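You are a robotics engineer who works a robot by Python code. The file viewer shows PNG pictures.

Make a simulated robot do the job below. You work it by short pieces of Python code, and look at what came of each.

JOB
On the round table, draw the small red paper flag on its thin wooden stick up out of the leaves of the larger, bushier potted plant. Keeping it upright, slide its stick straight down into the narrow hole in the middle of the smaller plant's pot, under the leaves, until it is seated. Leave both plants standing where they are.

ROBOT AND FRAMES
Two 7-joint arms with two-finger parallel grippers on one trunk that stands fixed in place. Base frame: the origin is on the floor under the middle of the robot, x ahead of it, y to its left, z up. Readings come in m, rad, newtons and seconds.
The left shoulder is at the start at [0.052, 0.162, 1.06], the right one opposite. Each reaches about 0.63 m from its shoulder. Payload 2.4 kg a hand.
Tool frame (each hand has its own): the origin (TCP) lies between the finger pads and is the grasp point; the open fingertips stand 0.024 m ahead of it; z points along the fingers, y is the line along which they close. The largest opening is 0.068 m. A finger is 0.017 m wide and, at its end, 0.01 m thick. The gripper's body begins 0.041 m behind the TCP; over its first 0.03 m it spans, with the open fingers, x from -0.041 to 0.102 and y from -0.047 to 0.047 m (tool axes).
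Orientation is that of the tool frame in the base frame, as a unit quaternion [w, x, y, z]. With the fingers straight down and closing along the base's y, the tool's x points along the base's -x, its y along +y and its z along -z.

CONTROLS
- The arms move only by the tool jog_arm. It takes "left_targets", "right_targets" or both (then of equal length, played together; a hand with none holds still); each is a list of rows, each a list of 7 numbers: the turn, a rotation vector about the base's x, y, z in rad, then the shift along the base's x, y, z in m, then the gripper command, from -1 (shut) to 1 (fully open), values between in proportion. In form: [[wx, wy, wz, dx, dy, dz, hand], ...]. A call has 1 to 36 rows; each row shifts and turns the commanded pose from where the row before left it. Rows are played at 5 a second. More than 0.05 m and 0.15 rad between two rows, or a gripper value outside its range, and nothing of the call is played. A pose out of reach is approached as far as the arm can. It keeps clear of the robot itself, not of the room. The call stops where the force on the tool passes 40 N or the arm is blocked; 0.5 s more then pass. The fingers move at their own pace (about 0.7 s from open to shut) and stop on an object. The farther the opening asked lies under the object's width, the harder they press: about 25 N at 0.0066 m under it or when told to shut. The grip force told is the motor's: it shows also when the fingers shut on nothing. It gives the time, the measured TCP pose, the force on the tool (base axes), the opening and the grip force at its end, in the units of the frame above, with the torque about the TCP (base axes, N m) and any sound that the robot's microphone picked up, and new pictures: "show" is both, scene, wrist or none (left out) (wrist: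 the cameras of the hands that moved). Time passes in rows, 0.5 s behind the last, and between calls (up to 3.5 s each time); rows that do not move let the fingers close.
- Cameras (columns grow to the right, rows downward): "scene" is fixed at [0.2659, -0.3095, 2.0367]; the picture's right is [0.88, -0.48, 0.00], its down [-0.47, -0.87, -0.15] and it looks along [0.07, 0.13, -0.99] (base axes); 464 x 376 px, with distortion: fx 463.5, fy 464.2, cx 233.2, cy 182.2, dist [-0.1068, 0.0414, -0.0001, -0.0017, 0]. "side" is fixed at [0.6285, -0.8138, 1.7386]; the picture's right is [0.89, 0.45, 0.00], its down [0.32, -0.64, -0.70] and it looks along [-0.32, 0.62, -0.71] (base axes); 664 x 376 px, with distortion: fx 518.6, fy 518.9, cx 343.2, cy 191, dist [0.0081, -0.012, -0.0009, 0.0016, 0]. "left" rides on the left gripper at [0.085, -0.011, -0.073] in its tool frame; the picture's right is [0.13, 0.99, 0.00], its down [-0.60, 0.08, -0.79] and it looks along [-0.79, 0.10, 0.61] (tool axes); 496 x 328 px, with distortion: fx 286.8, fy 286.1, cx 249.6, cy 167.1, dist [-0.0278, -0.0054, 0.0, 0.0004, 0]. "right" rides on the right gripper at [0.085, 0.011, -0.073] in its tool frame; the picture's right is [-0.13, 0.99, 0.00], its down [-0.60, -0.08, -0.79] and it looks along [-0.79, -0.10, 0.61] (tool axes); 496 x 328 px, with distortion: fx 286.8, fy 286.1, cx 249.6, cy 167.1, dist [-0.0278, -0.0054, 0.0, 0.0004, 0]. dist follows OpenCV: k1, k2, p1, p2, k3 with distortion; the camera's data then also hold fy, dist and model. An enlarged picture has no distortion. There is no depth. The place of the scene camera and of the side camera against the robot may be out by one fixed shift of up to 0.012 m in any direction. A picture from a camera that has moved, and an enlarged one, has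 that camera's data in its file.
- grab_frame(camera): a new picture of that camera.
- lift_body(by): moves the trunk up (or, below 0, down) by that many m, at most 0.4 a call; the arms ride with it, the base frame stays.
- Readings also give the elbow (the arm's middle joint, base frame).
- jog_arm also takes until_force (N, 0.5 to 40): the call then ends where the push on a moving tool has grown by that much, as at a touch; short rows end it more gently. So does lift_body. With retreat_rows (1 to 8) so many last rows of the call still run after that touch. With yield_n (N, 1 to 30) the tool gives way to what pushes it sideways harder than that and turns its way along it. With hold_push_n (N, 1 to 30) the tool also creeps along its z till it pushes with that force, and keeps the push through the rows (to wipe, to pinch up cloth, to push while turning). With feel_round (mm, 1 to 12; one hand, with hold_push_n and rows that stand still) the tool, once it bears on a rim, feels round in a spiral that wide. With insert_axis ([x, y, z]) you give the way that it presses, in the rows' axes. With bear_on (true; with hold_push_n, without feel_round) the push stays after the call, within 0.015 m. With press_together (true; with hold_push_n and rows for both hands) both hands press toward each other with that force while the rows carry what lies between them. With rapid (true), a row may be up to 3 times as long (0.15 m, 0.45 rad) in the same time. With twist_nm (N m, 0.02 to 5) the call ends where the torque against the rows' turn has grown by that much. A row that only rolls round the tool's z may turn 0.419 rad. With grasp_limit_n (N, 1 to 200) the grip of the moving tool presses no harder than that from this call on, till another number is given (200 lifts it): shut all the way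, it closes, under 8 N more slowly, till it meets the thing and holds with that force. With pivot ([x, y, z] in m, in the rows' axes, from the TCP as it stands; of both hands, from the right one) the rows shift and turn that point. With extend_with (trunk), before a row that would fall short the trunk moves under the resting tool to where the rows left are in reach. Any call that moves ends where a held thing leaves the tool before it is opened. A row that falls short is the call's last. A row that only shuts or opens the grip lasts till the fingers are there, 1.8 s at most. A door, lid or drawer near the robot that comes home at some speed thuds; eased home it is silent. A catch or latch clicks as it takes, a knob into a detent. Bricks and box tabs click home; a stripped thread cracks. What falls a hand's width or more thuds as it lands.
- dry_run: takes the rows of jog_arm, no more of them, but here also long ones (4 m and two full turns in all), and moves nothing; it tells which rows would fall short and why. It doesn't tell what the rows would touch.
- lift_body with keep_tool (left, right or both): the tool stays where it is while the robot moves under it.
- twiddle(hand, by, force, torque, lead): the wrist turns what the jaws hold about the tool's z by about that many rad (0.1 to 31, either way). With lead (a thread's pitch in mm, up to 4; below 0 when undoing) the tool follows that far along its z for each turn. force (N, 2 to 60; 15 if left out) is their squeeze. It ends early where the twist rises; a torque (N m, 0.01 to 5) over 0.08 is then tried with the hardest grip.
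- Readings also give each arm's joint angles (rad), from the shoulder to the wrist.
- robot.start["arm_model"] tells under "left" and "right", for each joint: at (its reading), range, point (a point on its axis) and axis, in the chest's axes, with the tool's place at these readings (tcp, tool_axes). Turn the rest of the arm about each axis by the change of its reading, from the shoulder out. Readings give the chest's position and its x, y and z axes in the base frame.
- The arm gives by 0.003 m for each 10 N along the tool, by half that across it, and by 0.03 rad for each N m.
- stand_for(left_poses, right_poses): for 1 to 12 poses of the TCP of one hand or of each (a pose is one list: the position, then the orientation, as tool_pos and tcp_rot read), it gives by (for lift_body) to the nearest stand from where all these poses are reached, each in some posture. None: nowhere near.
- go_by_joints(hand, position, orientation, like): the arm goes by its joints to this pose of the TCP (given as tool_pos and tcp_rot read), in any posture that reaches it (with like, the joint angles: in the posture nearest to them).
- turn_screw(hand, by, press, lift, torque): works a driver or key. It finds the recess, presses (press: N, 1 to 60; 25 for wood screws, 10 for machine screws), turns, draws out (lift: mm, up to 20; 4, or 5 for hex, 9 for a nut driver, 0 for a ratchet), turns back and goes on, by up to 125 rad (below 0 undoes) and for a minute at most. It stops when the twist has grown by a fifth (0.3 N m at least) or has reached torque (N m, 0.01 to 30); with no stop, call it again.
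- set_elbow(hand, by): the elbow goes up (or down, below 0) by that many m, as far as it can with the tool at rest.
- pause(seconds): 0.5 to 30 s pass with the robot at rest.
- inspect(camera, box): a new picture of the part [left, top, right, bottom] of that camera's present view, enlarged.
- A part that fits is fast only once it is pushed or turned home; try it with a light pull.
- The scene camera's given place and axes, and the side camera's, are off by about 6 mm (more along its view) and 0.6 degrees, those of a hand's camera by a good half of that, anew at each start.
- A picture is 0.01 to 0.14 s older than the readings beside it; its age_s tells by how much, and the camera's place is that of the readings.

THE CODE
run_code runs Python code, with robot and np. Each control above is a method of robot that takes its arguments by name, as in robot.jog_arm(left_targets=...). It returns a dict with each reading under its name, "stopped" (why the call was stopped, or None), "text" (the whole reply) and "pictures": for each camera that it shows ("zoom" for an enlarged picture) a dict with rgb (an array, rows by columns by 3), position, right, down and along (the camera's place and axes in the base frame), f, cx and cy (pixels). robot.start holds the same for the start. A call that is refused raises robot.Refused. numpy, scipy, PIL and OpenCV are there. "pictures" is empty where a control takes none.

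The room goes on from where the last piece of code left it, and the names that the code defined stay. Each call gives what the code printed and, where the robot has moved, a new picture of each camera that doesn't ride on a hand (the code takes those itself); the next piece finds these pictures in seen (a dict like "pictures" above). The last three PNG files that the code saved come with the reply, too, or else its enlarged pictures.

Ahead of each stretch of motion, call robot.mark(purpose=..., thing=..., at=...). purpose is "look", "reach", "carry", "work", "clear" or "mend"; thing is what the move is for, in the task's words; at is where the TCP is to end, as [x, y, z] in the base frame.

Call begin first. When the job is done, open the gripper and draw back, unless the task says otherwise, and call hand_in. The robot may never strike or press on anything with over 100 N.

Request:
begin()

```text
The code runs in /workdir/runs/start0.
time_s: 0.0
left_tool_pos: [0.3195, 0.254, 0.98]
left_tcp_rot: [-0.001, 0.0, 1.0, -0.002]
left_force: [-0.1, 0.5, 0.0]
left_moment: [-0.04, -0.03, -0.01]
left_grip_width: 0.0682
left_grip_force: 0.0
left_joint angles: [-0.213, 2.143, 0.405, 2.004, 2.066, -1.353, 0.592]
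left_elbow: [0.1222, 0.3589, 1.1823]
right_tool_pos: [0.2397, -0.2227, 0.9804]
right_tcp_rot: [-0.001, -0.001, 1.0, -0.001]
right_force: [-0.8, 0.4, -0.8]
right_moment: [-0.01, 0.0, -0.03]
right_grip_width: 0.0678
right_grip_force: 0.2
right_joint angles: [1.237, 1.321, -0.578, 2.423, 1.92, -2.005, 1.122]
right_elbow: [0.1269, -0.3886, 1.0484]
trunk travel left (down, up): [-0.275, 0.574]
chest position: [0.0368, -0.001, 1.0622]
chest axes: [[0.991, 0.0004, -0.1337], [-0.0004, 1.0, 0.0001], [0.1337, 0.0, 0.991]]
at 0 s; pictures: scene, side
```

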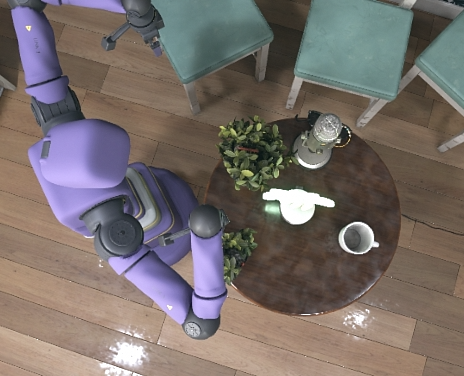

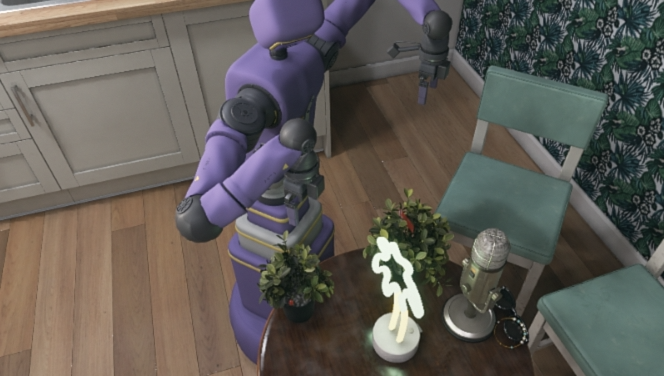

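```python
from PIL import Image
import cv2
print(robot.start.keys())
def save(p,name,scale=1):
    im=Image.fromarray(np.asarray(p['rgb']).astype(np.uint8))
    if scale!=1: im=im.resize((int(im.width*scale),int(im.height*scale)),Image.LANCZOS)
    im.save(name)
def info(p):
    return {k:(np.round(v,4).tolist() if not isinstance(v,str) else v) for k,v in p.items() if k!='rgb'}
z1=robot.inspect(camera='side',box=[350,170,470,300])['pictures']['zoom']
z2=robot.inspect(camera='scene',box=[205,105,305,205])['pictures']['zoom']
z3=robot.inspect(camera='side',box=[245,230,345,330])['pictures']['zoom']
for z,n in ((z1,'a'),(z2,'b'),(z3,'c')):
    print(z['rgb'].shape,info(z)); save(z,n+'.png')
print(robot.start['arm_model'])
```

```text
dict_keys(['stopped', 'text', 'time_s', 'left_tool_pos', 'left_tcp_rot', 'left_force', 'left_moment', 'left_grip_width', 'left_grip_force', 'left_joint angles', 'left_elbow', 'right_tool_pos', 'right_tcp_rot', 'right_force', 'right_moment', 'right_grip_width', 'right_grip_force', 'right_joint angles', 'right_elbow', 'trunk travel left (down, up)', 'chest position', 'chest axes', 'pictures', 'arm_model'])
(377, 664, 3) {'position': [0.6285, -0.8138, 1.7386], 'right': [0.8907, 0.4547, 0.0], 'down': [0.3246, -0.636, -0.7001], 'along': [-0.3183, 0.6235, -0.7141], 'f': 1503.6, 'cx': 138.6, 'cy': 60.6, 'age_s': 0.027}
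(380, 464, 3) {'position': [0.2659, -0.3095, 2.0367], 'right': [0.8779, -0.4789, 0.0], 'down': [-0.4736, -0.8681, -0.1488], 'along': [0.0713, 0.1306, -0.9889], 'f': 1755.0, 'cx': 148.5, 'cy': 293.7, 'age_s': 0.041}
(377, 664, 3) {'position': [0.6285, -0.8138, 1.7386], 'right': [0.8907, 0.4547, 0.0], 'down': [0.3246, -0.636, -0.7001], 'along': [-0.3183, 0.6235, -0.7141], 'f': 1953.9, 'cx': 513.7, 'cy': -147.1, 'age_s': 0.027}
{'left': {'at': [-0.21345, 2.14379, 0.40422, 2.00329, 2.06577, -1.35333, 0.59167], 'range': [[-1.15192, 2.96706], [-0.40143, 2.56563], [-2.56563, 2.56563], [0.03491, 2.51327], [-2.86234, 2.86234], [-2.00713, 2.00713], [-3.00197, 3.00197]], 'point': [[0.0158, 0.1012, -0.0001], [0.0158, 0.1623, -0.0001], [0.0239, 0.2226, 0.038], [0.0682, 0.3577, 0.1302], [0.1402, 0.3368, 0.137], [0.2651, 0.2549, 0.1217], [0.2726, 0.2548, 0.0672]], 'axis': [[0.0, -1.0, 0.0001], [0.9781, 0.0, -0.208], [-0.1128, -0.8403, -0.5303], [0.224, 0.4985, -0.8375], [-0.8316, 0.5458, 0.1024], [-0.5536, -0.8295, -0.0746], [-0.1363, 0.0018, 0.9907]], 'slides': [False, False, False, False, False, False, False], 'tcp': [0.2877, 0.2546, -0.0428], 'tool_axes': [[-0.9907, 0.001, -0.1363], [0.0012, 1.0, -0.0016], [0.1363, -0.0018, -0.9907]]}, 'right': {'at': [1.23761, 1.32034, -0.57805, 2.42322, 1.91951, -2.00486, 1.12294], 'range': [[-1.15192, 2.96706], [-0.40143, 2.56563], [-2.56563, 2.56563], [0.03491, 2.51327], [-2.86234, 2.86234], [-2.00713, 2.00713], [-3.00197, 3.00197]], 'point': [[0.0158, -0.101, -0.0001], [0.0158, -0.1622, -0.0001], [0.0326, -0.2317, -0.0058], [0.0921, -0.3904, -0.0029], [0.1348, -0.3466, 0.0411], [0.1845, -0.2237, 0.1116], [0.1921, -0.2237, 0.0571]], 'axis': [[0.0, -1.0, 0.0001], [-0.3233, -0.0001, -0.9463], [0.2345, -0.9688, -0.08], [-0.5913, -0.2075, 0.7793], [0.3314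, 0.8185, 0.4693], [0.893, -0.4326, 0.1239], [0.1369, -0.0013, -0.9906]], 'slides': [False, False, False, False, False, False, False], 'tcp': [0.2073, -0.2239, -0.0529], 'tool_axes': [[-0.9906, -0.0005, -0.1369], [-0.0003, 1.0, -0.0013], [0.1369, -0.0013, -0.9906]]}}
at 0 s; pictures: a.png, b.png, c.png
```

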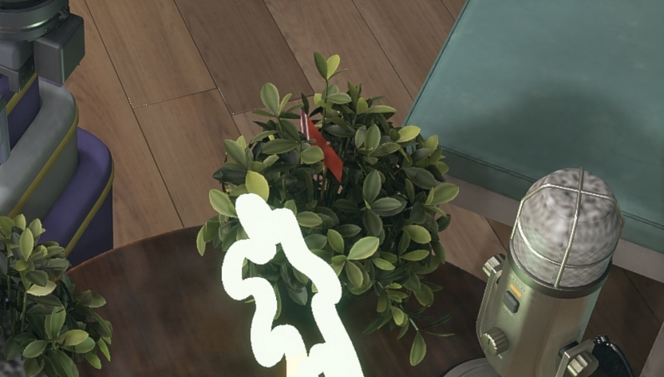

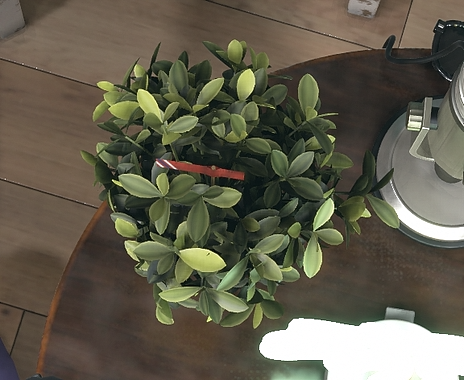

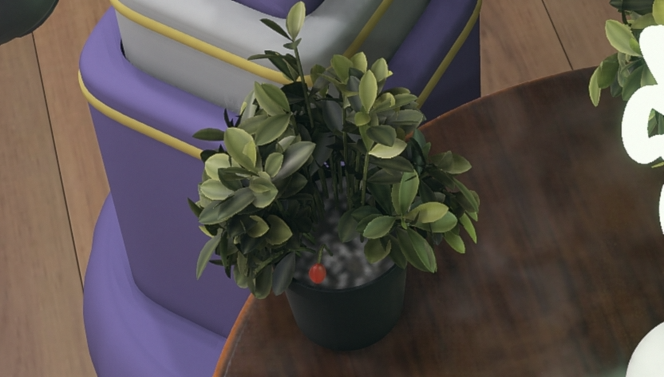

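```python
z1=robot.inspect(camera='side',box=[385,195,435,245])['pictures']['zoom']
z2=robot.inspect(camera='scene',box=[230,135,275,170])['pictures']['zoom']
z3=robot.inspect(camera='scene',box=[205,215,275,290])['pictures']['zoom']
for z,n in ((z1,'a'),(z2,'b'),(z3,'c')):
    print(z['rgb'].shape,info(z)); save(z,n+'.png',2)
```

```text
(377, 664, 3) {'position': [0.6285, -0.8138, 1.7386], 'right': [0.8907, 0.4547, 0.0], 'down': [0.3246, -0.636, -0.7001], 'along': [-0.3183, 0.6235, -0.7141], 'f': 3907.7, 'cx': -171.0, 'cy': -30.2, 'age_s': 0.027}
(380, 464, 3) {'position': [0.2659, -0.3095, 2.0367], 'right': [0.8779, -0.4789, 0.0], 'down': [-0.4736, -0.8681, -0.1488], 'along': [0.0713, 0.1306, -0.9889], 'f': 4763.3, 'cx': 32.8, 'cy': 495.3, 'age_s': 0.041}
(380, 464, 3) {'position': [0.2659, -0.3095, 2.0367], 'right': [0.8779, -0.4789, 0.0], 'down': [-0.4736, -0.8681, -0.1488], 'along': [0.0713, 0.1306, -0.9889], 'f': 2331.3, 'cx': 197.1, 'cy': -165.0, 'age_s': 0.041}
at 0 s; pictures: a.png, b.png, c.png
```

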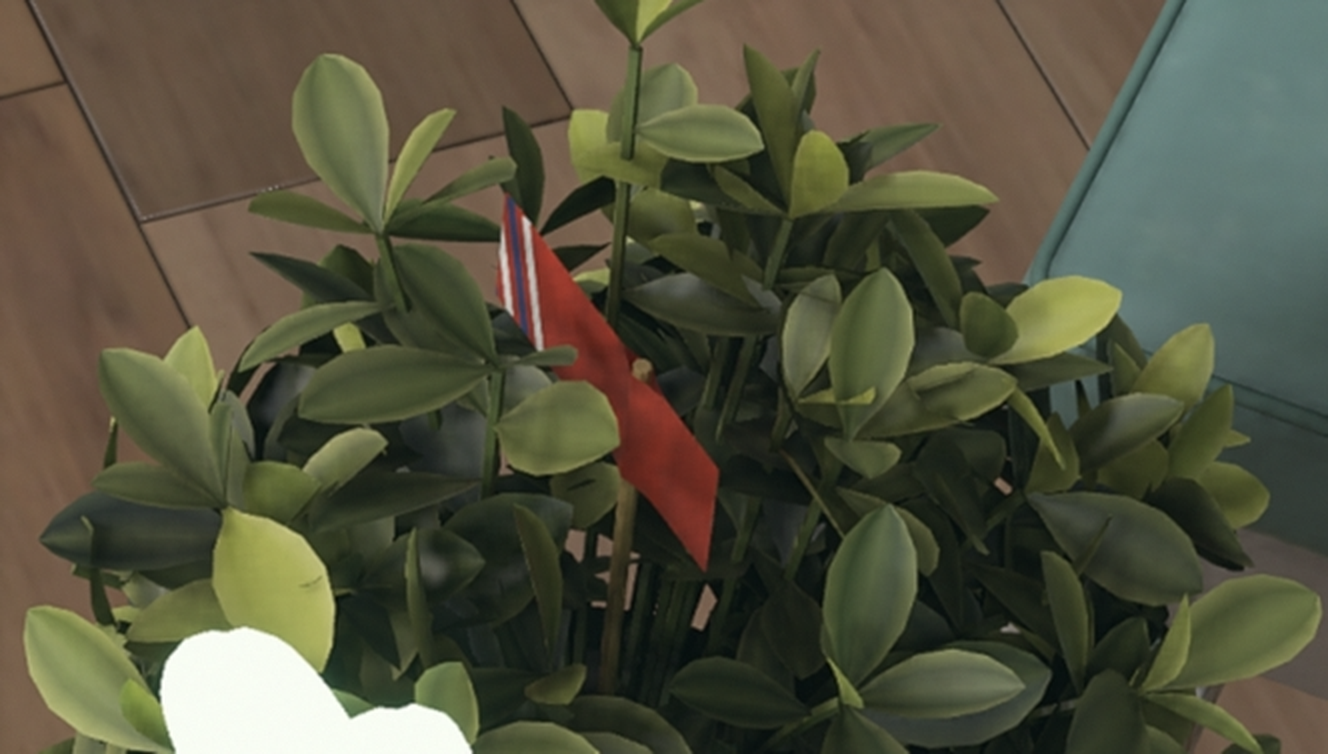

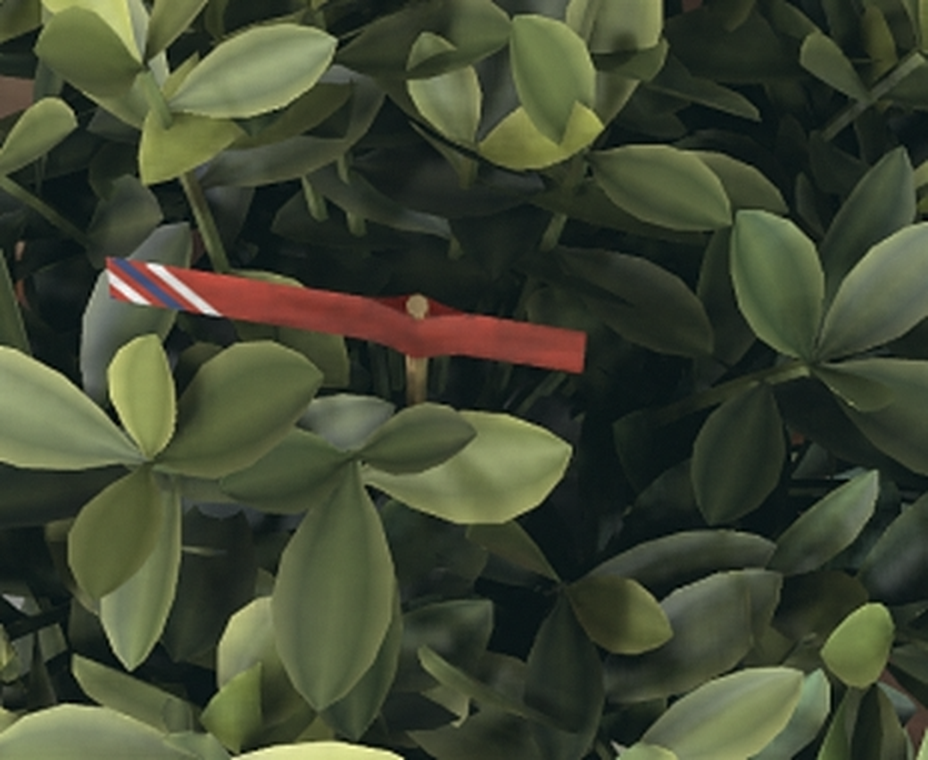

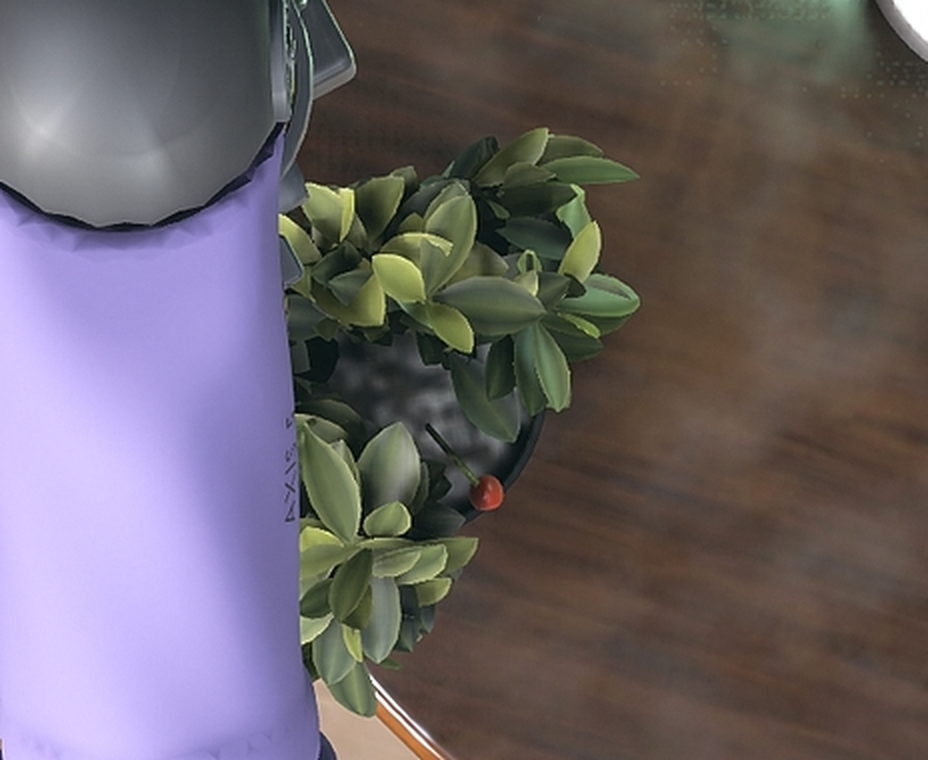

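```python
r=robot.grab_frame(camera='right')['pictures']['right']
l=robot.grab_frame(camera='left')['pictures']['left']
print(info(r)); print(info(l))
save(r,'a.png',2); save(l,'b.png',2)
```

```text
{'position': [0.1528, -0.2131, 1.0546], 'right': [0.1274, 0.9918, -0.0023], 'down': [0.6059, -0.076, 0.7919], 'along': [0.7853, -0.1023, -0.6106], 'f': 286.8, 'cx': 249.6, 'cy': 167.1, 'fy': 286.1, 'dist': [-0.0278, -0.0054, 0.0, 0.0004, 0.0], 'model': 'radial', 'age_s': 0.032}
{'position': [0.2331, 0.2444, 1.0528], 'right': [-0.1287, 0.9917, -0.0022], 'down': [0.6046, 0.0803, 0.7924], 'along': [0.7861, 0.1006, -0.6099], 'f': 286.8, 'cx': 249.6, 'cy': 167.1, 'fy': 286.1, 'dist': [-0.0278, -0.0054, 0.0, 0.0004, 0.0], 'model': 'radial', 'age_s': 0.036}
at 0 s; pictures: a.png, b.png
```

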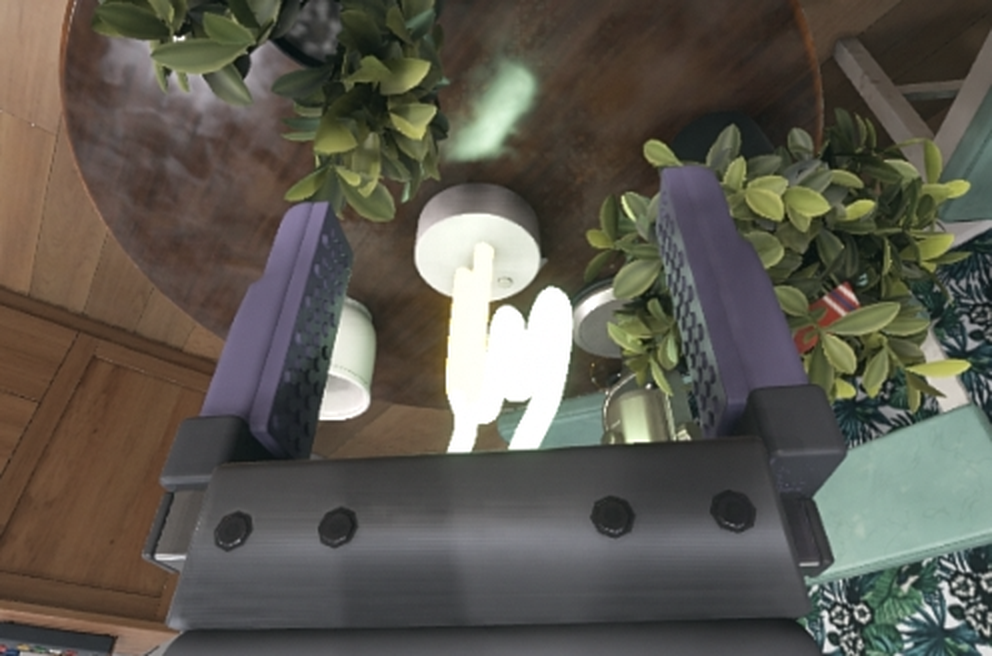

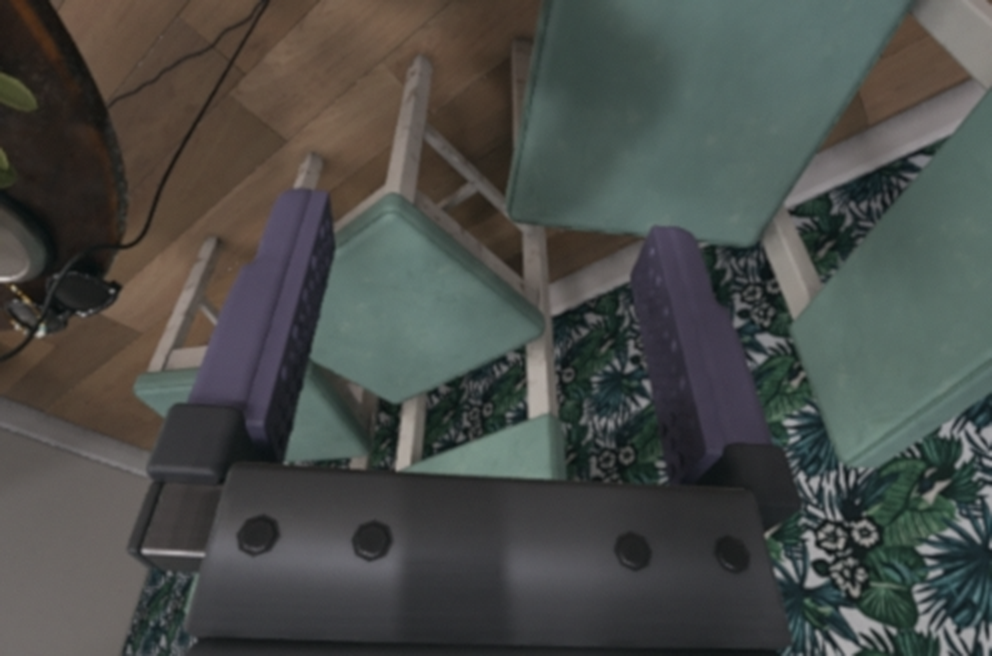

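```python
def ray(p,u,v,s=1):
    u=(u+0.5)/s-0.5; v=(v+0.5)/s-0.5
    if 'dist' in p:
        K=np.array([[p['f'],0,p['cx']],[0,p.get('fy',p['f']),p['cy']],[0,0,1]])
        x,y=cv2.undistortPoints(np.array([[[u,v]]],float),K,np.array(p['dist'],float))[0,0]
    else:
        x=(u-p['cx'])/p['f']; y=(v-p['cy'])/p['f']
    d=x*np.array(p['right'])+y*np.array(p['down'])+np.array(p['along'])
    return np.array(p['position']),d/np.linalg.norm(d)
def tri(*rays):
    A=np.zeros((3,3));b=np.zeros(3)
    for o,d in rays:
        M=np.eye(3)-np.outer(d,d);A+=M;b+=M@o
    X=np.linalg.solve(A,b)
    return X,[float(np.linalg.norm(np.cross(X-o,d))) for o,d in rays]
def atz(r,z):
    o,d=r; return o+d*(z-o[2])/d[2]
def proj(p,X,s=1):
    X=np.array(X,float)-np.array(p['position'])
    x=X@np.array(p['right']);y=X@np.array(p['down']);z=X@np.array(p['along'])
    x/=z;y/=z
    if 'dist' in p:
        k1,k2,p1,p2,k3=p['dist'];r2=x*x+y*y;c=1+k1*r2+k2*r2*r2+k3*r2**3
        x,y=x*c+2*p1*x*y+p2*(r2+2*x*x),y*c+p1*(r2+2*y*y)+2*p2*x*y
    return np.array([(p['f']*x+p['cx']+0.5)*s-0.5,(p.get('fy',p['f'])*y+p['cy']+0.5)*s-0.5])
np.set_printoptions(precision=4,suppress=True)
S1,C1,C3=z1,z2,z3
for n,a,b in (('top',(642,368),(418,305)),('TL',(508,195),(108,258)),('TR',(718,470),(585,333)),('BR',(706,570),(583,373)),('BL',(498,295),(111,297)),('stick at paper bottom',(628,485),(417,357))):
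    print(n,tri(ray(S1,*a,2),ray(C1,*b,2)))
z4=robot.inspect(camera='side',box=[275,265,325,325])['pictures']['zoom']
z5=robot.inspect(camera='scene',box=[220,235,255,275])['pictures']['zoom']
z6=robot.inspect(camera='right',box=[100,0,200,60])['pictures']['zoom']
for z,n in ((z4,'a'),(z5,'b'),(z6,'c')):
    print(z['rgb'].shape,info(z)); save(z,n+'.png',2)
```

```text
top (array([ 0.4232, -0.109 ,  0.9179]), [0.0003591546927365695, 0.00035915469273646274])
TL (array([ 0.3935, -0.0859,  0.9163]), [0.0003841896510170312, 0.0003841896510169912])
TR (array([ 0.4394, -0.1215,  0.9175]), [0.00018156732472384072, 0.00018156732472385327])
BR (array([ 0.4399, -0.1223,  0.8972]), [0.00012253249354106924, 0.00012253249354108732])
BL (array([ 0.3938, -0.0862,  0.8954]), [0.0004104782571635445, 0.000410478257163585])
stick at paper bottom (array([ 0.4236, -0.1103,  0.8942]), [6.46465531820659e-05, 6.464655318211996e-05])
(377, 664, 3) {'position': [0.6285, -0.8138, 1.7386], 'right': [0.8907, 0.4547, 0.0], 'down': [0.3246, -0.636, -0.7001], 'along': [-0.3183, 0.6235, -0.7141], 'f': 3252.8, 'cx': 603.2, 'cy': -463.9, 'age_s': 0.027}
(380, 464, 3) {'position': [0.2659, -0.3095, 2.0367], 'right': [0.8779, -0.4789, 0.0], 'down': [-0.4736, -0.8681, -0.1488], 'along': [0.0713, 0.1306, -0.9889], 'f': 4372.3, 'cx': 190.7, 'cy': -497.9, 'age_s': 0.041}
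(324, 496, 3) {'position': [0.1528, -0.2131, 1.0546], 'right': [0.1274, 0.9918, -0.0023], 'down': [0.6059, -0.076, 0.7919], 'along': [0.7853, -0.1023, -0.6106], 'f': 1383.3, 'cx': 736.6, 'cy': 834.8, 'age_s': 0.032}
at 0 s; pictures: a.png, b.png, c.png
```

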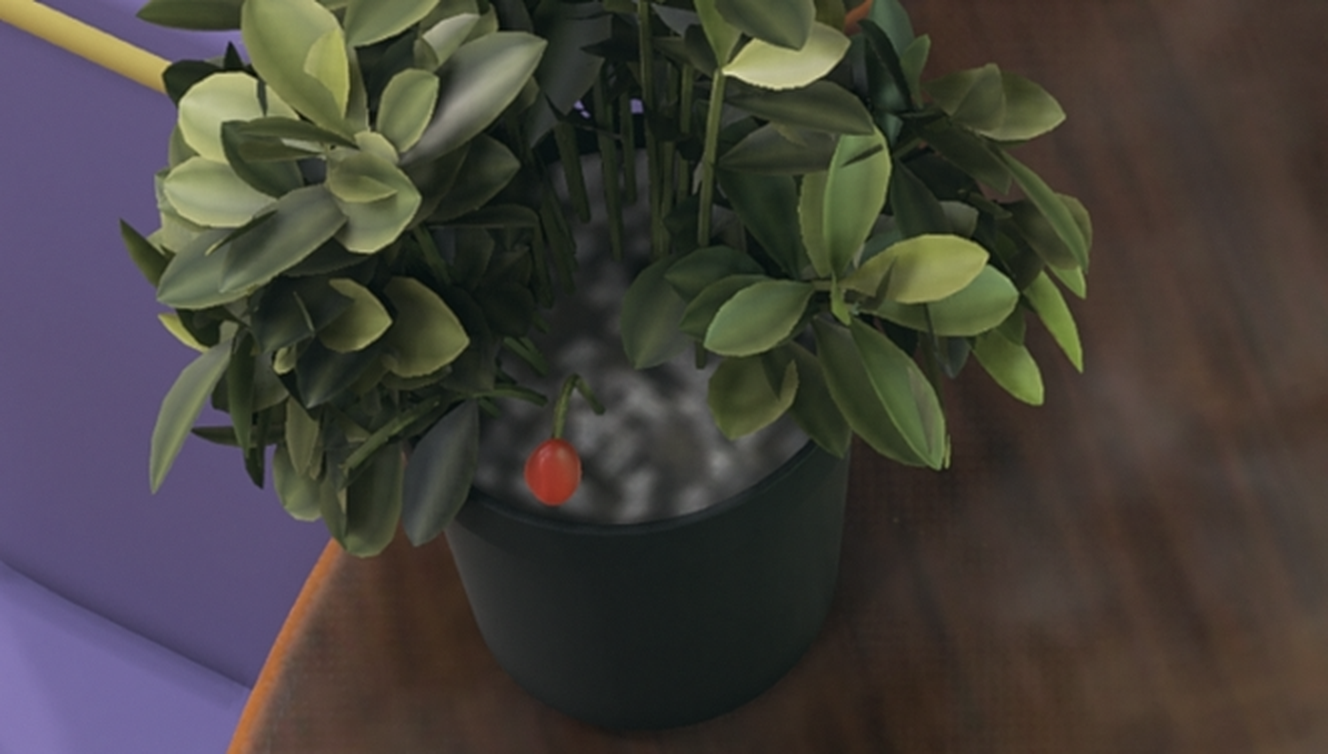

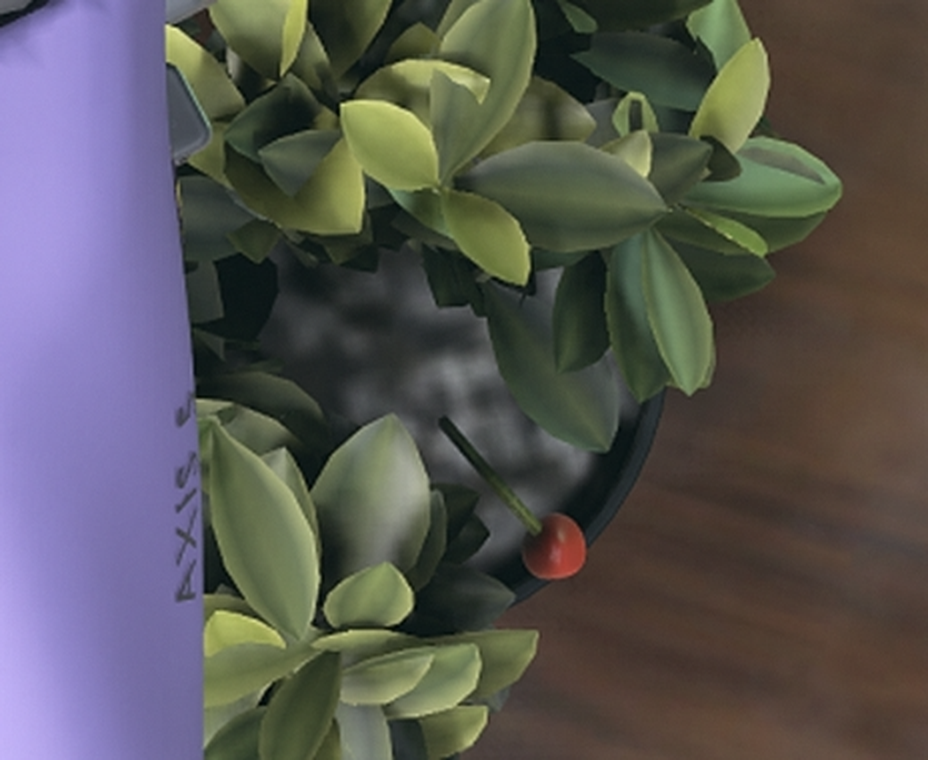

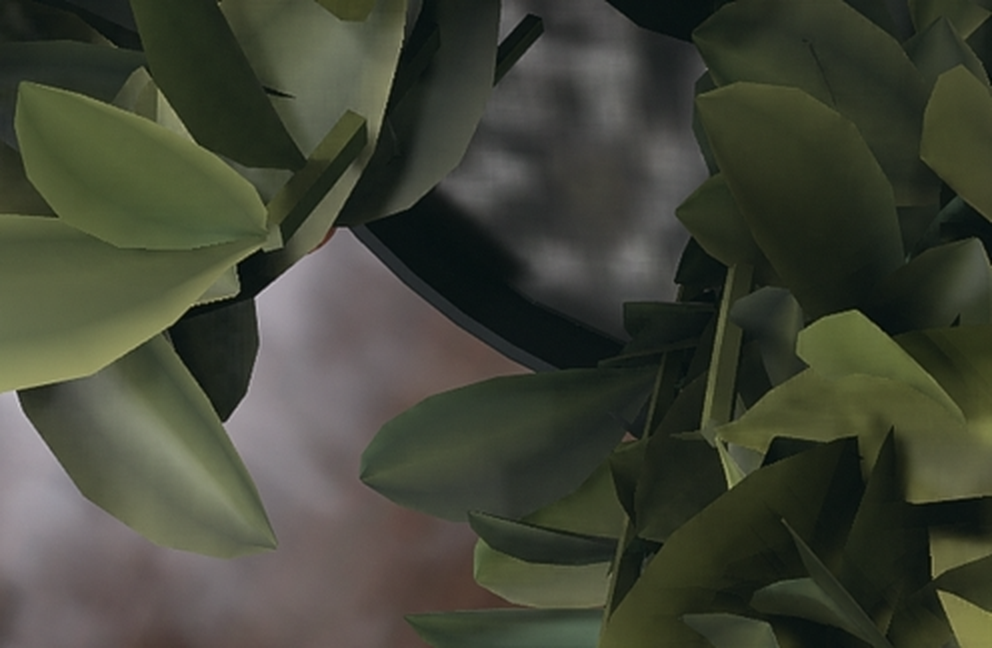

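```python
def bright(p,name,s=2,g=0.5,gain=1.0):
    a=np.asarray(p['rgb']).astype(float)/255
    a=np.clip(a*gain,0,1)**g
    im=Image.fromarray((a*255).astype(np.uint8)); im=im.resize((im.width*s,im.height*s),Image.BICUBIC); im.save(name); return im
S4=robot.inspect(camera='side',box=[283,283,320,325])['pictures']['zoom']
C5=z5;R6=z6
print(S4['rgb'].shape,info(S4))
bright(S4,'a.png',2,0.6,2);bright(C5,'b.png',2,0.6,1.5);bright(R6,'c.png',2,0.6,1.5)
```

```text
(377, 664, 3) {'position': [0.6285, -0.8138, 1.7386], 'right': [0.8907, 0.4547, 0.0], 'down': [0.3246, -0.636, -0.7001], 'along': [-0.3183, 0.6235, -0.7141], 'f': 4650.6, 'cx': 706.4, 'cy': -825.1, 'age_s': 0.027}
at 0 s; pictures: a.png, b.png, c.png
```

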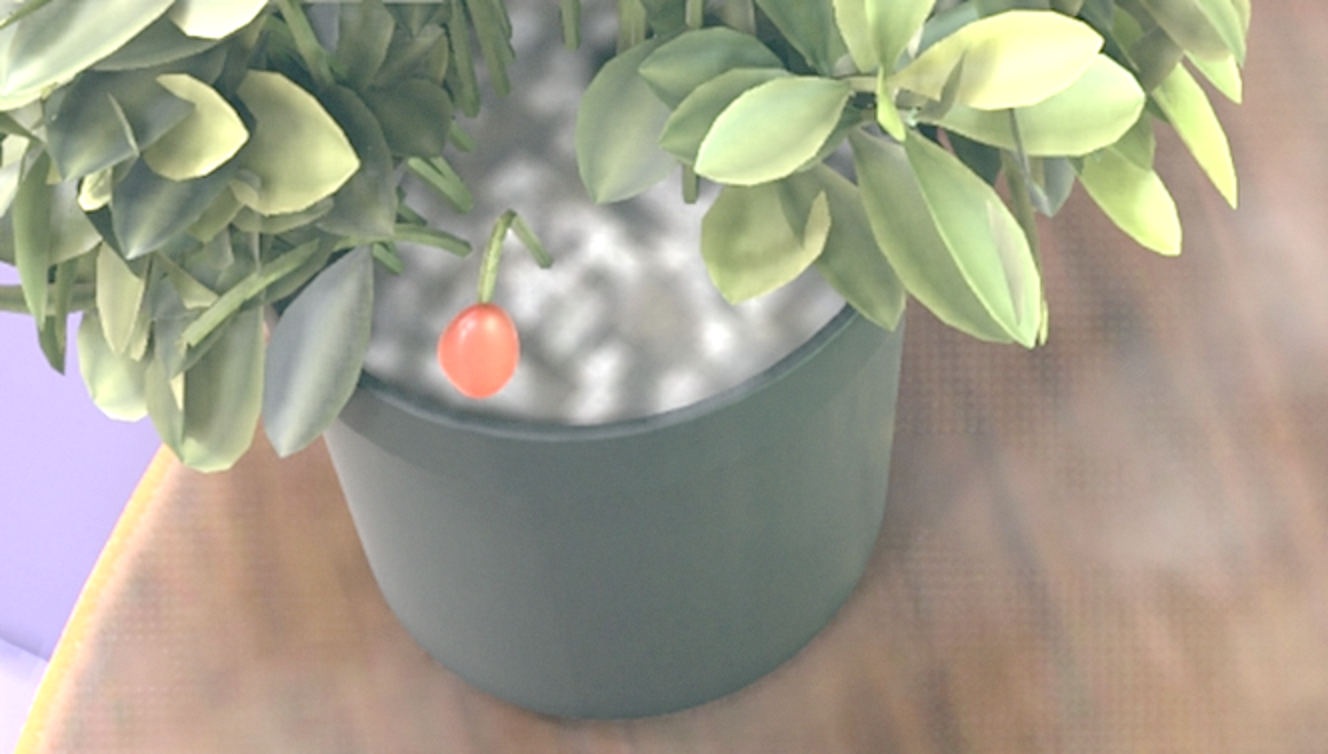

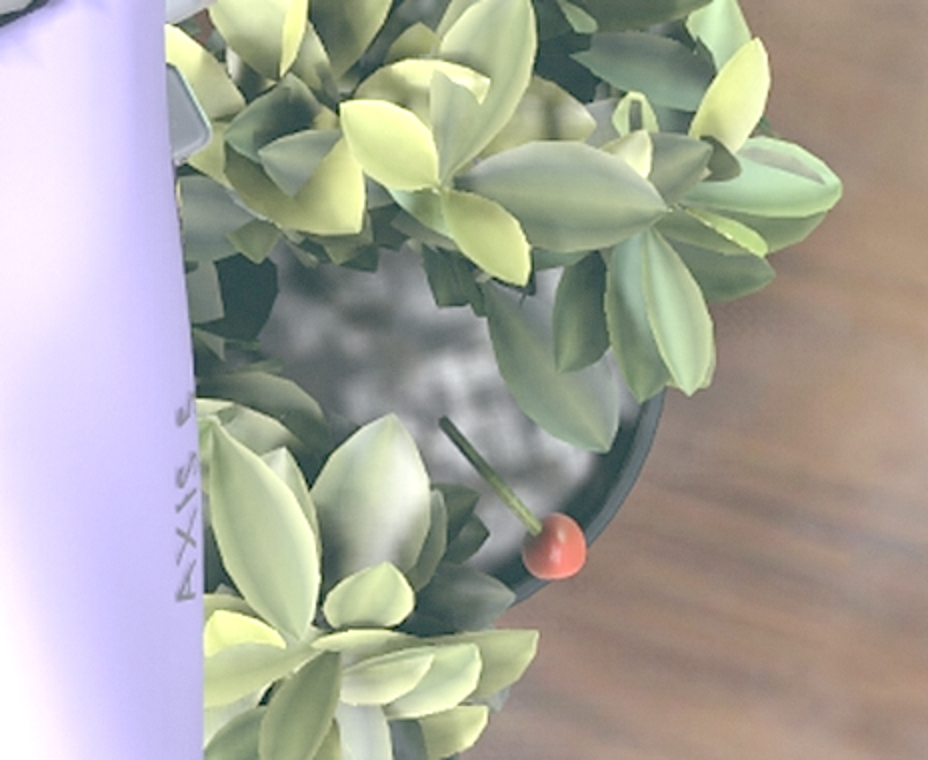

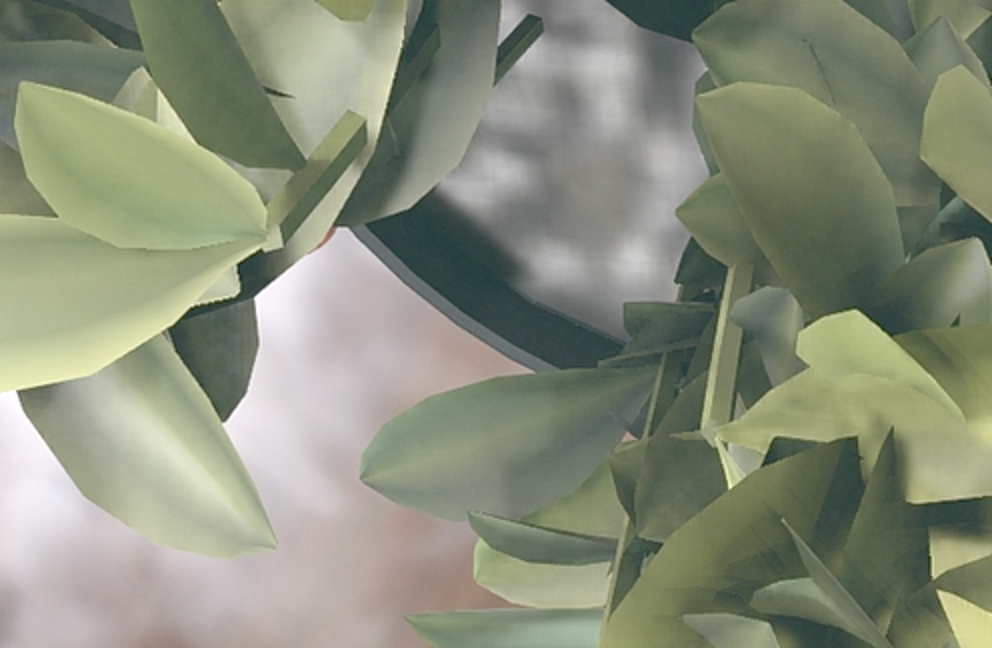

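```python
from scipy.optimize import least_squares
print('berry',tri(ray(S4,480,350,2),ray(C5,554,546,2)))
print('stem base',tri(ray(S4,548,264,2),ray(C5,444,422,2)), tri(ray(S4,548,264,2),ray(C5,444,422,2),ray(R6,535,20,2)))
so=[(362,386),(440,418),(520,436),(580,439),(650,431),(720,407),(790,371),(853,315)]
co=[(665,392),(657,432),(635,478),(610,517),(587,543),(515,605)]
ro=[(349,228),(400,277),(465,327),(535,371)]
def cres(q,rays):
    return [np.linalg.norm(atz(r,q[2])[:2]-q[:2])-q[3] for r in rays]
rs=[ray(S4,*p,2) for p in so]; rc=[ray(C5,*p,2) for p in co]; rr=[ray(R6,*p,2) for p in ro]
for n,R in (('s+c',rs+rc),('all',rs+rc+rr)):
    f=least_squares(cres,[0.24,-0.35,0.75,0.04],args=(R,)); print(n,f.x,np.round(f.fun*1000,1))
zr=f.x[2]
for n,R in (('s',rs),('c',rc)):
    f=least_squares(lambda q:cres(np.array([q[0],q[1],zr,q[2]]),R),[0.24,-0.35,0.04]); print(n,f.x,np.round(f.fun*1000,1))
sb=[(385,600),(420,645),(480,688),(550,712),(610,718),(680,710),(760,678),(830,620),(865,570)]
rb=[ray(S4,*p,2) for p in sb]
for z in (0.66,0.68,0.70,0.72):
    f=least_squares(lambda q:cres(np.array([q[0],q[1],z,q[2]]),rb),[0.24,-0.35,0.04]); print(z,f.x,np.round(f.fun*1000,1))
SC=robot.grab_frame(camera='scene')['pictures']['scene']; SD=robot.grab_frame(camera='side')['pictures']['side']
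print(info(SC))
A=robot.inspect(camera='scene',box=[190,100,410,325])['pictures']['zoom']
B=robot.inspect(camera='side',box=[240,170,560,376])['pictures']['zoom']
save(A,'a.png',2);save(B,'b.png',2)
```

```text
berry (array([ 0.2718, -0.3476,  0.8252]), [0.00026041376410519706, 0.00026041376410527816])
stem base (array([ 0.2666, -0.326 ,  0.8094]), [0.000254447278937738, 0.00025444727893781104]) (array([ 0.258 , -0.3177,  0.7794]), [0.0066863522147899155, 0.012359400575508514, 0.008582976385182536])
s+c [ 0.2466 -0.2848  0.5871  0.0792] [13.   2.6 -5.  -8.2 -8.8 -5.5  1.1 11.8 -0.3  0.7  0.6  0.3 -0.3 -2. ]
all [ 0.2721 -0.3244  0.7435  0.0298] [ 13.6   3.   -5.8  -9.9 -10.2  -4.9   3.5  14.3  -0.9  -1.5  -2.3  -2.2
  -1.8   1.8   1.7   0.7   0.1   0.8]
s [ 162.9868 -220.7787  274.0246] [ 7.1  1.  -3.1 -4.8 -5.  -3.1  0.6  7.3]
c [ 0.2615 -0.3067  0.048 ] [-0.2  0.3  0.1 -0.  -0.2  0.1]
0.66 [ 150.9407 -247.5895  289.5908] [11.2  4.2 -2.8 -7.  -8.4 -7.9 -4.   3.8 10.9]
0.68 [ 171.7053 -281.6673  329.4846] [11.   4.1 -2.7 -6.8 -8.3 -7.8 -4.   3.8 10.7]
0.7 [ 233.2617 -382.6816  447.7651] [10.8  4.  -2.7 -6.7 -8.1 -7.6 -3.9  3.7 10.5]
0.72 [ 276.5745 -453.7644  530.9924] [10.6  3.9 -2.6 -6.6 -8.  -7.5 -3.8  3.6 10.3]
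{'position': [0.2659, -0.3095, 2.0367], 'right': [0.8779, -0.4789, 0.0], 'down': [-0.4736, -0.8681, -0.1488], 'along': [0.0713, 0.1306, -0.9889], 'f': 463.5, 'cx': 233.2, 'cy': 182.2, 'fy': 464.2, 'dist': [-0.1068, 0.0414, -0.0001, -0.0017, 0.0], 'model': 'radial', 'age_s': 0.041}
at 0 s; pictures: a.png, b.png
```

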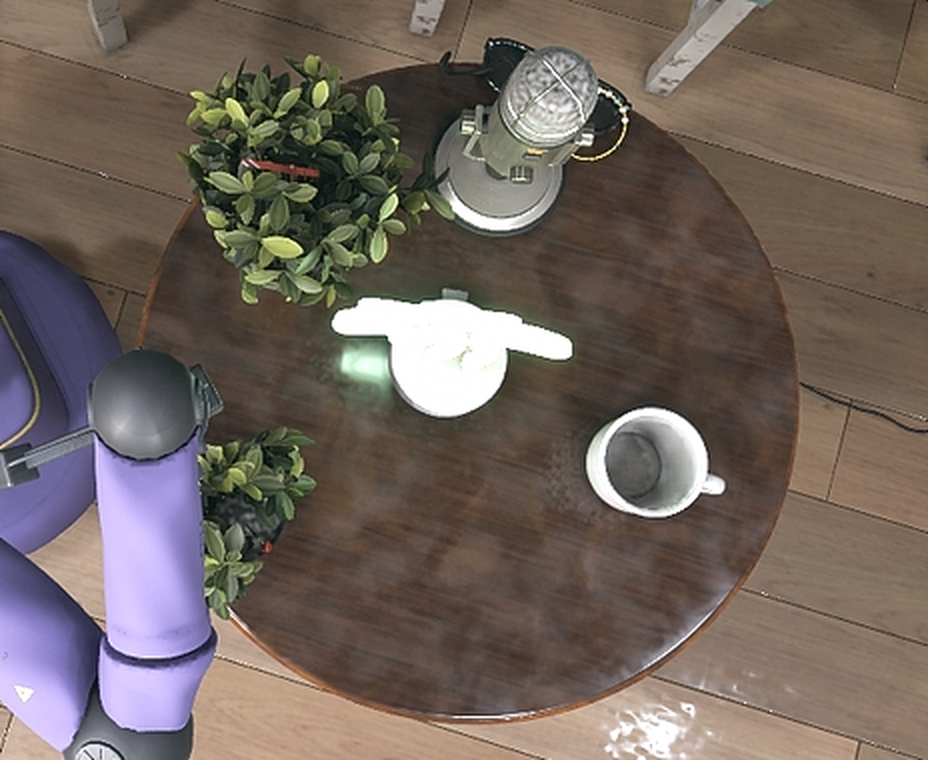

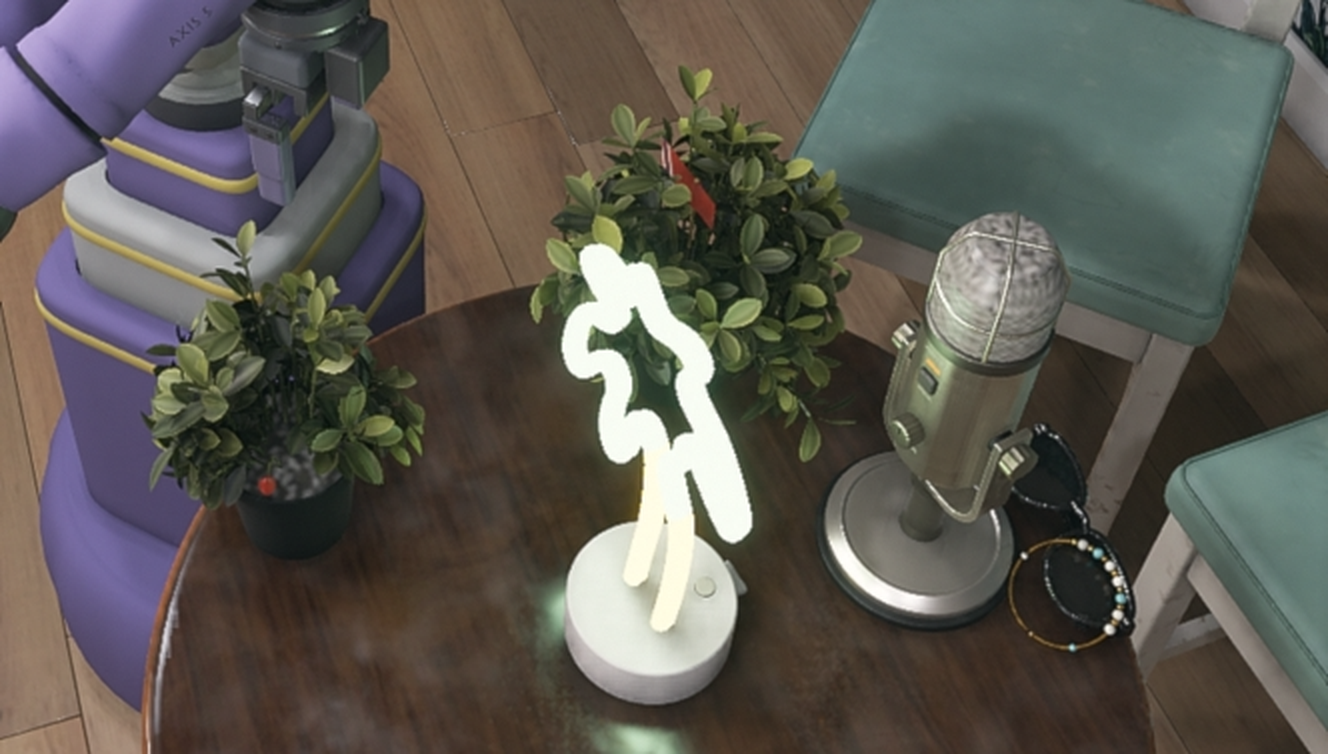

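```python
for n,R in (('s+c',rs+rc),('all',rs+rc+rr),('s+r',rs+rr)):
    f=least_squares(cres,[0.26,-0.31,0.81,0.04],args=(R,)); print(n,f.x,np.round(f.fun*1000,1))
for n,R in (('s',rs),('c',rc)):
    f=least_squares(lambda q:cres(np.array([q[0],q[1],0.81,q[2]]),R),[0.26,-0.31,0.04]); print(n,f.x,np.round(f.fun*1000,1))
for z in (0.73,0.74,0.75,0.76):
    c0=atz(ray(S4,620,500,2),z)
    f=least_squares(lambda q:cres(np.array([q[0],q[1],z,q[2]]),rb),[c0[0],c0[1],0.03]); print(z,f.x,np.round(f.fun*1000,1))
print('lamp L',tri(ray(A,335,321,2),ray(B,597,250,2)))
print('lamp R',tri(ray(A,570,347,2),ray(B,737,535,2)))
print('lamp top?',tri(ray(A,370,305,2),ray(B,635,270,2)))
print('mic top',tri(ray(A,551,85,2),ray(B,1015,243,2)))
# table rim
tc=[(420,66),(160,275),(142,335),(290,668),(400,710),(500,720),(640,680),(750,570),(798,420),(775,270),(700,165)]
ts=[(540,286),(450,306),(380,338),(200,515),(160,610),(145,700),(1140,670),(1150,740),(870,345)]
R=[ray(A,*p,2) for p in tc]+[ray(B,*p,2) for p in ts]
f=least_squares(cres,[0.48,-0.33,0.75,0.28],args=(R,)); print('table',f.x,np.round(f.fun*1000,1))
```

```text
s+c [ 0.2632 -0.3116  0.8141  0.0408] [ 0.4 -0.2 -0.1  0.1  0.2 -0.1 -0.  -0.2  0.3  0.5 -0.  -0.2 -0.5 -0. ]
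all [ 0.2748 -0.3283  0.8171  0.0238] [ 6.4  2.  -0.5 -1.3 -1.1  0.1  2.9  6.7 -1.3 -2.4 -3.5 -3.2 -2.4  2.7
  2.1 -1.2 -3.3 -2.8]
s+r [ 0.25   -0.2946  0.7835  0.0429] [-0.2 -0.5 -0.2  0.1  0.3  0.1  0.3  0.   1.3  0.5 -0.5 -1.2]
s [ 0.2613 -0.3093  0.0411] [ 0.2 -0.3 -0.1  0.1  0.2 -0.1  0.1 -0.1]
c [ 0.2617 -0.3068  0.0456] [-0.2  0.3  0.1 -0.  -0.2  0.1]
0.73 [ 0.26   -0.3073  0.0328] [ 0.  -0.  -0.  -0.  -0.   0.1  0.  -0.1  0. ]
0.74 [ 0.2637 -0.3124  0.0325] [ 0.  -0.  -0.  -0.  -0.   0.1  0.  -0.1  0. ]
0.75 [ 0.2673 -0.3174  0.0322] [ 0.  -0.  -0.  -0.  -0.   0.1  0.  -0.1  0. ]
0.76 [ 0.271  -0.3224  0.0318] [ 0.  -0.  -0.  -0.  -0.   0.1  0.  -0.1  0. ]
lamp L (array([ 0.398 , -0.2237,  0.9642]), [0.009836630363286903, 0.009836630363286886])
lamp R (array([ 0.5308, -0.3251,  0.9362]), [0.0016364522186617357, 0.0016364522186617216])
lamp top? (array([ 0.4232, -0.2268,  0.9656]), [0.0076886971566125, 0.007688697156612586])
mic top (array([ 0.5985, -0.1587,  1.0112]), [0.003943306554463294, 0.003943306554463401])
table [ 0.4896 -0.3117  0.739   0.2793] [-0.1 -1.1  1.1  1.9 -2.5 -1.   1.2 -0.7 -0.2  2.2 -1.4 -0.2  1.1 -0.2
 -0.6  0.3  0.6  1.2 -0.7 -0.8]
at 0 s; pictures: none, as the robot has not moved
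```

```python
R7=robot.inspect(camera='right',box=[380,120,460,190])['pictures']['zoom']
S7=robot.inspect(camera='side',box=[270,170,335,230])['pictures']['zoom']
S8=robot.inspect(camera='side',box=[400,45,460,110])['pictures']['zoom']
for z,n in ((R7,'a'),(S7,'b'),(S8,'c')):
    print(z['rgb'].shape,info(z)); save(z,n+'.png',2)
print('TL in R7',proj(R7,[0.3935,-0.0859,0.9163],2),'BL',proj(R7,[0.3938,-0.0862,0.8954],2))
```

```text
(324, 496, 3) {'position': [0.1528, -0.2131, 1.0546], 'right': [0.1274, 0.9918, -0.0023], 'down': [0.6059, -0.076, 0.7919], 'along': [0.7853, -0.1023, -0.6106], 'f': 1303.2, 'cx': -536.2, 'cy': 218.1, 'age_s': 0.032}
(377, 664, 3) {'position': [0.6285, -0.8138, 1.7386], 'right': [0.8907, 0.4547, 0.0], 'down': [0.3246, -0.636, -0.7001], 'along': [-0.3183, 0.6235, -0.7141], 'f': 3257.4, 'cx': 587.9, 'cy': 131.6, 'age_s': 0.027}
(377, 664, 3) {'position': [0.6285, -0.8138, 1.7386], 'right': [0.8907, 0.4547, 0.0], 'down': [0.3246, -0.636, -0.7001], 'along': [-0.3183, 0.6235, -0.7141], 'f': 3011.0, 'cx': -170.8, 'cy': 845.5, 'age_s': 0.027}
TL in R7 [500.6177 703.4208] BL [423.6949 534.93  ]
at 0 s; pictures: a.png, b.png, c.png
```

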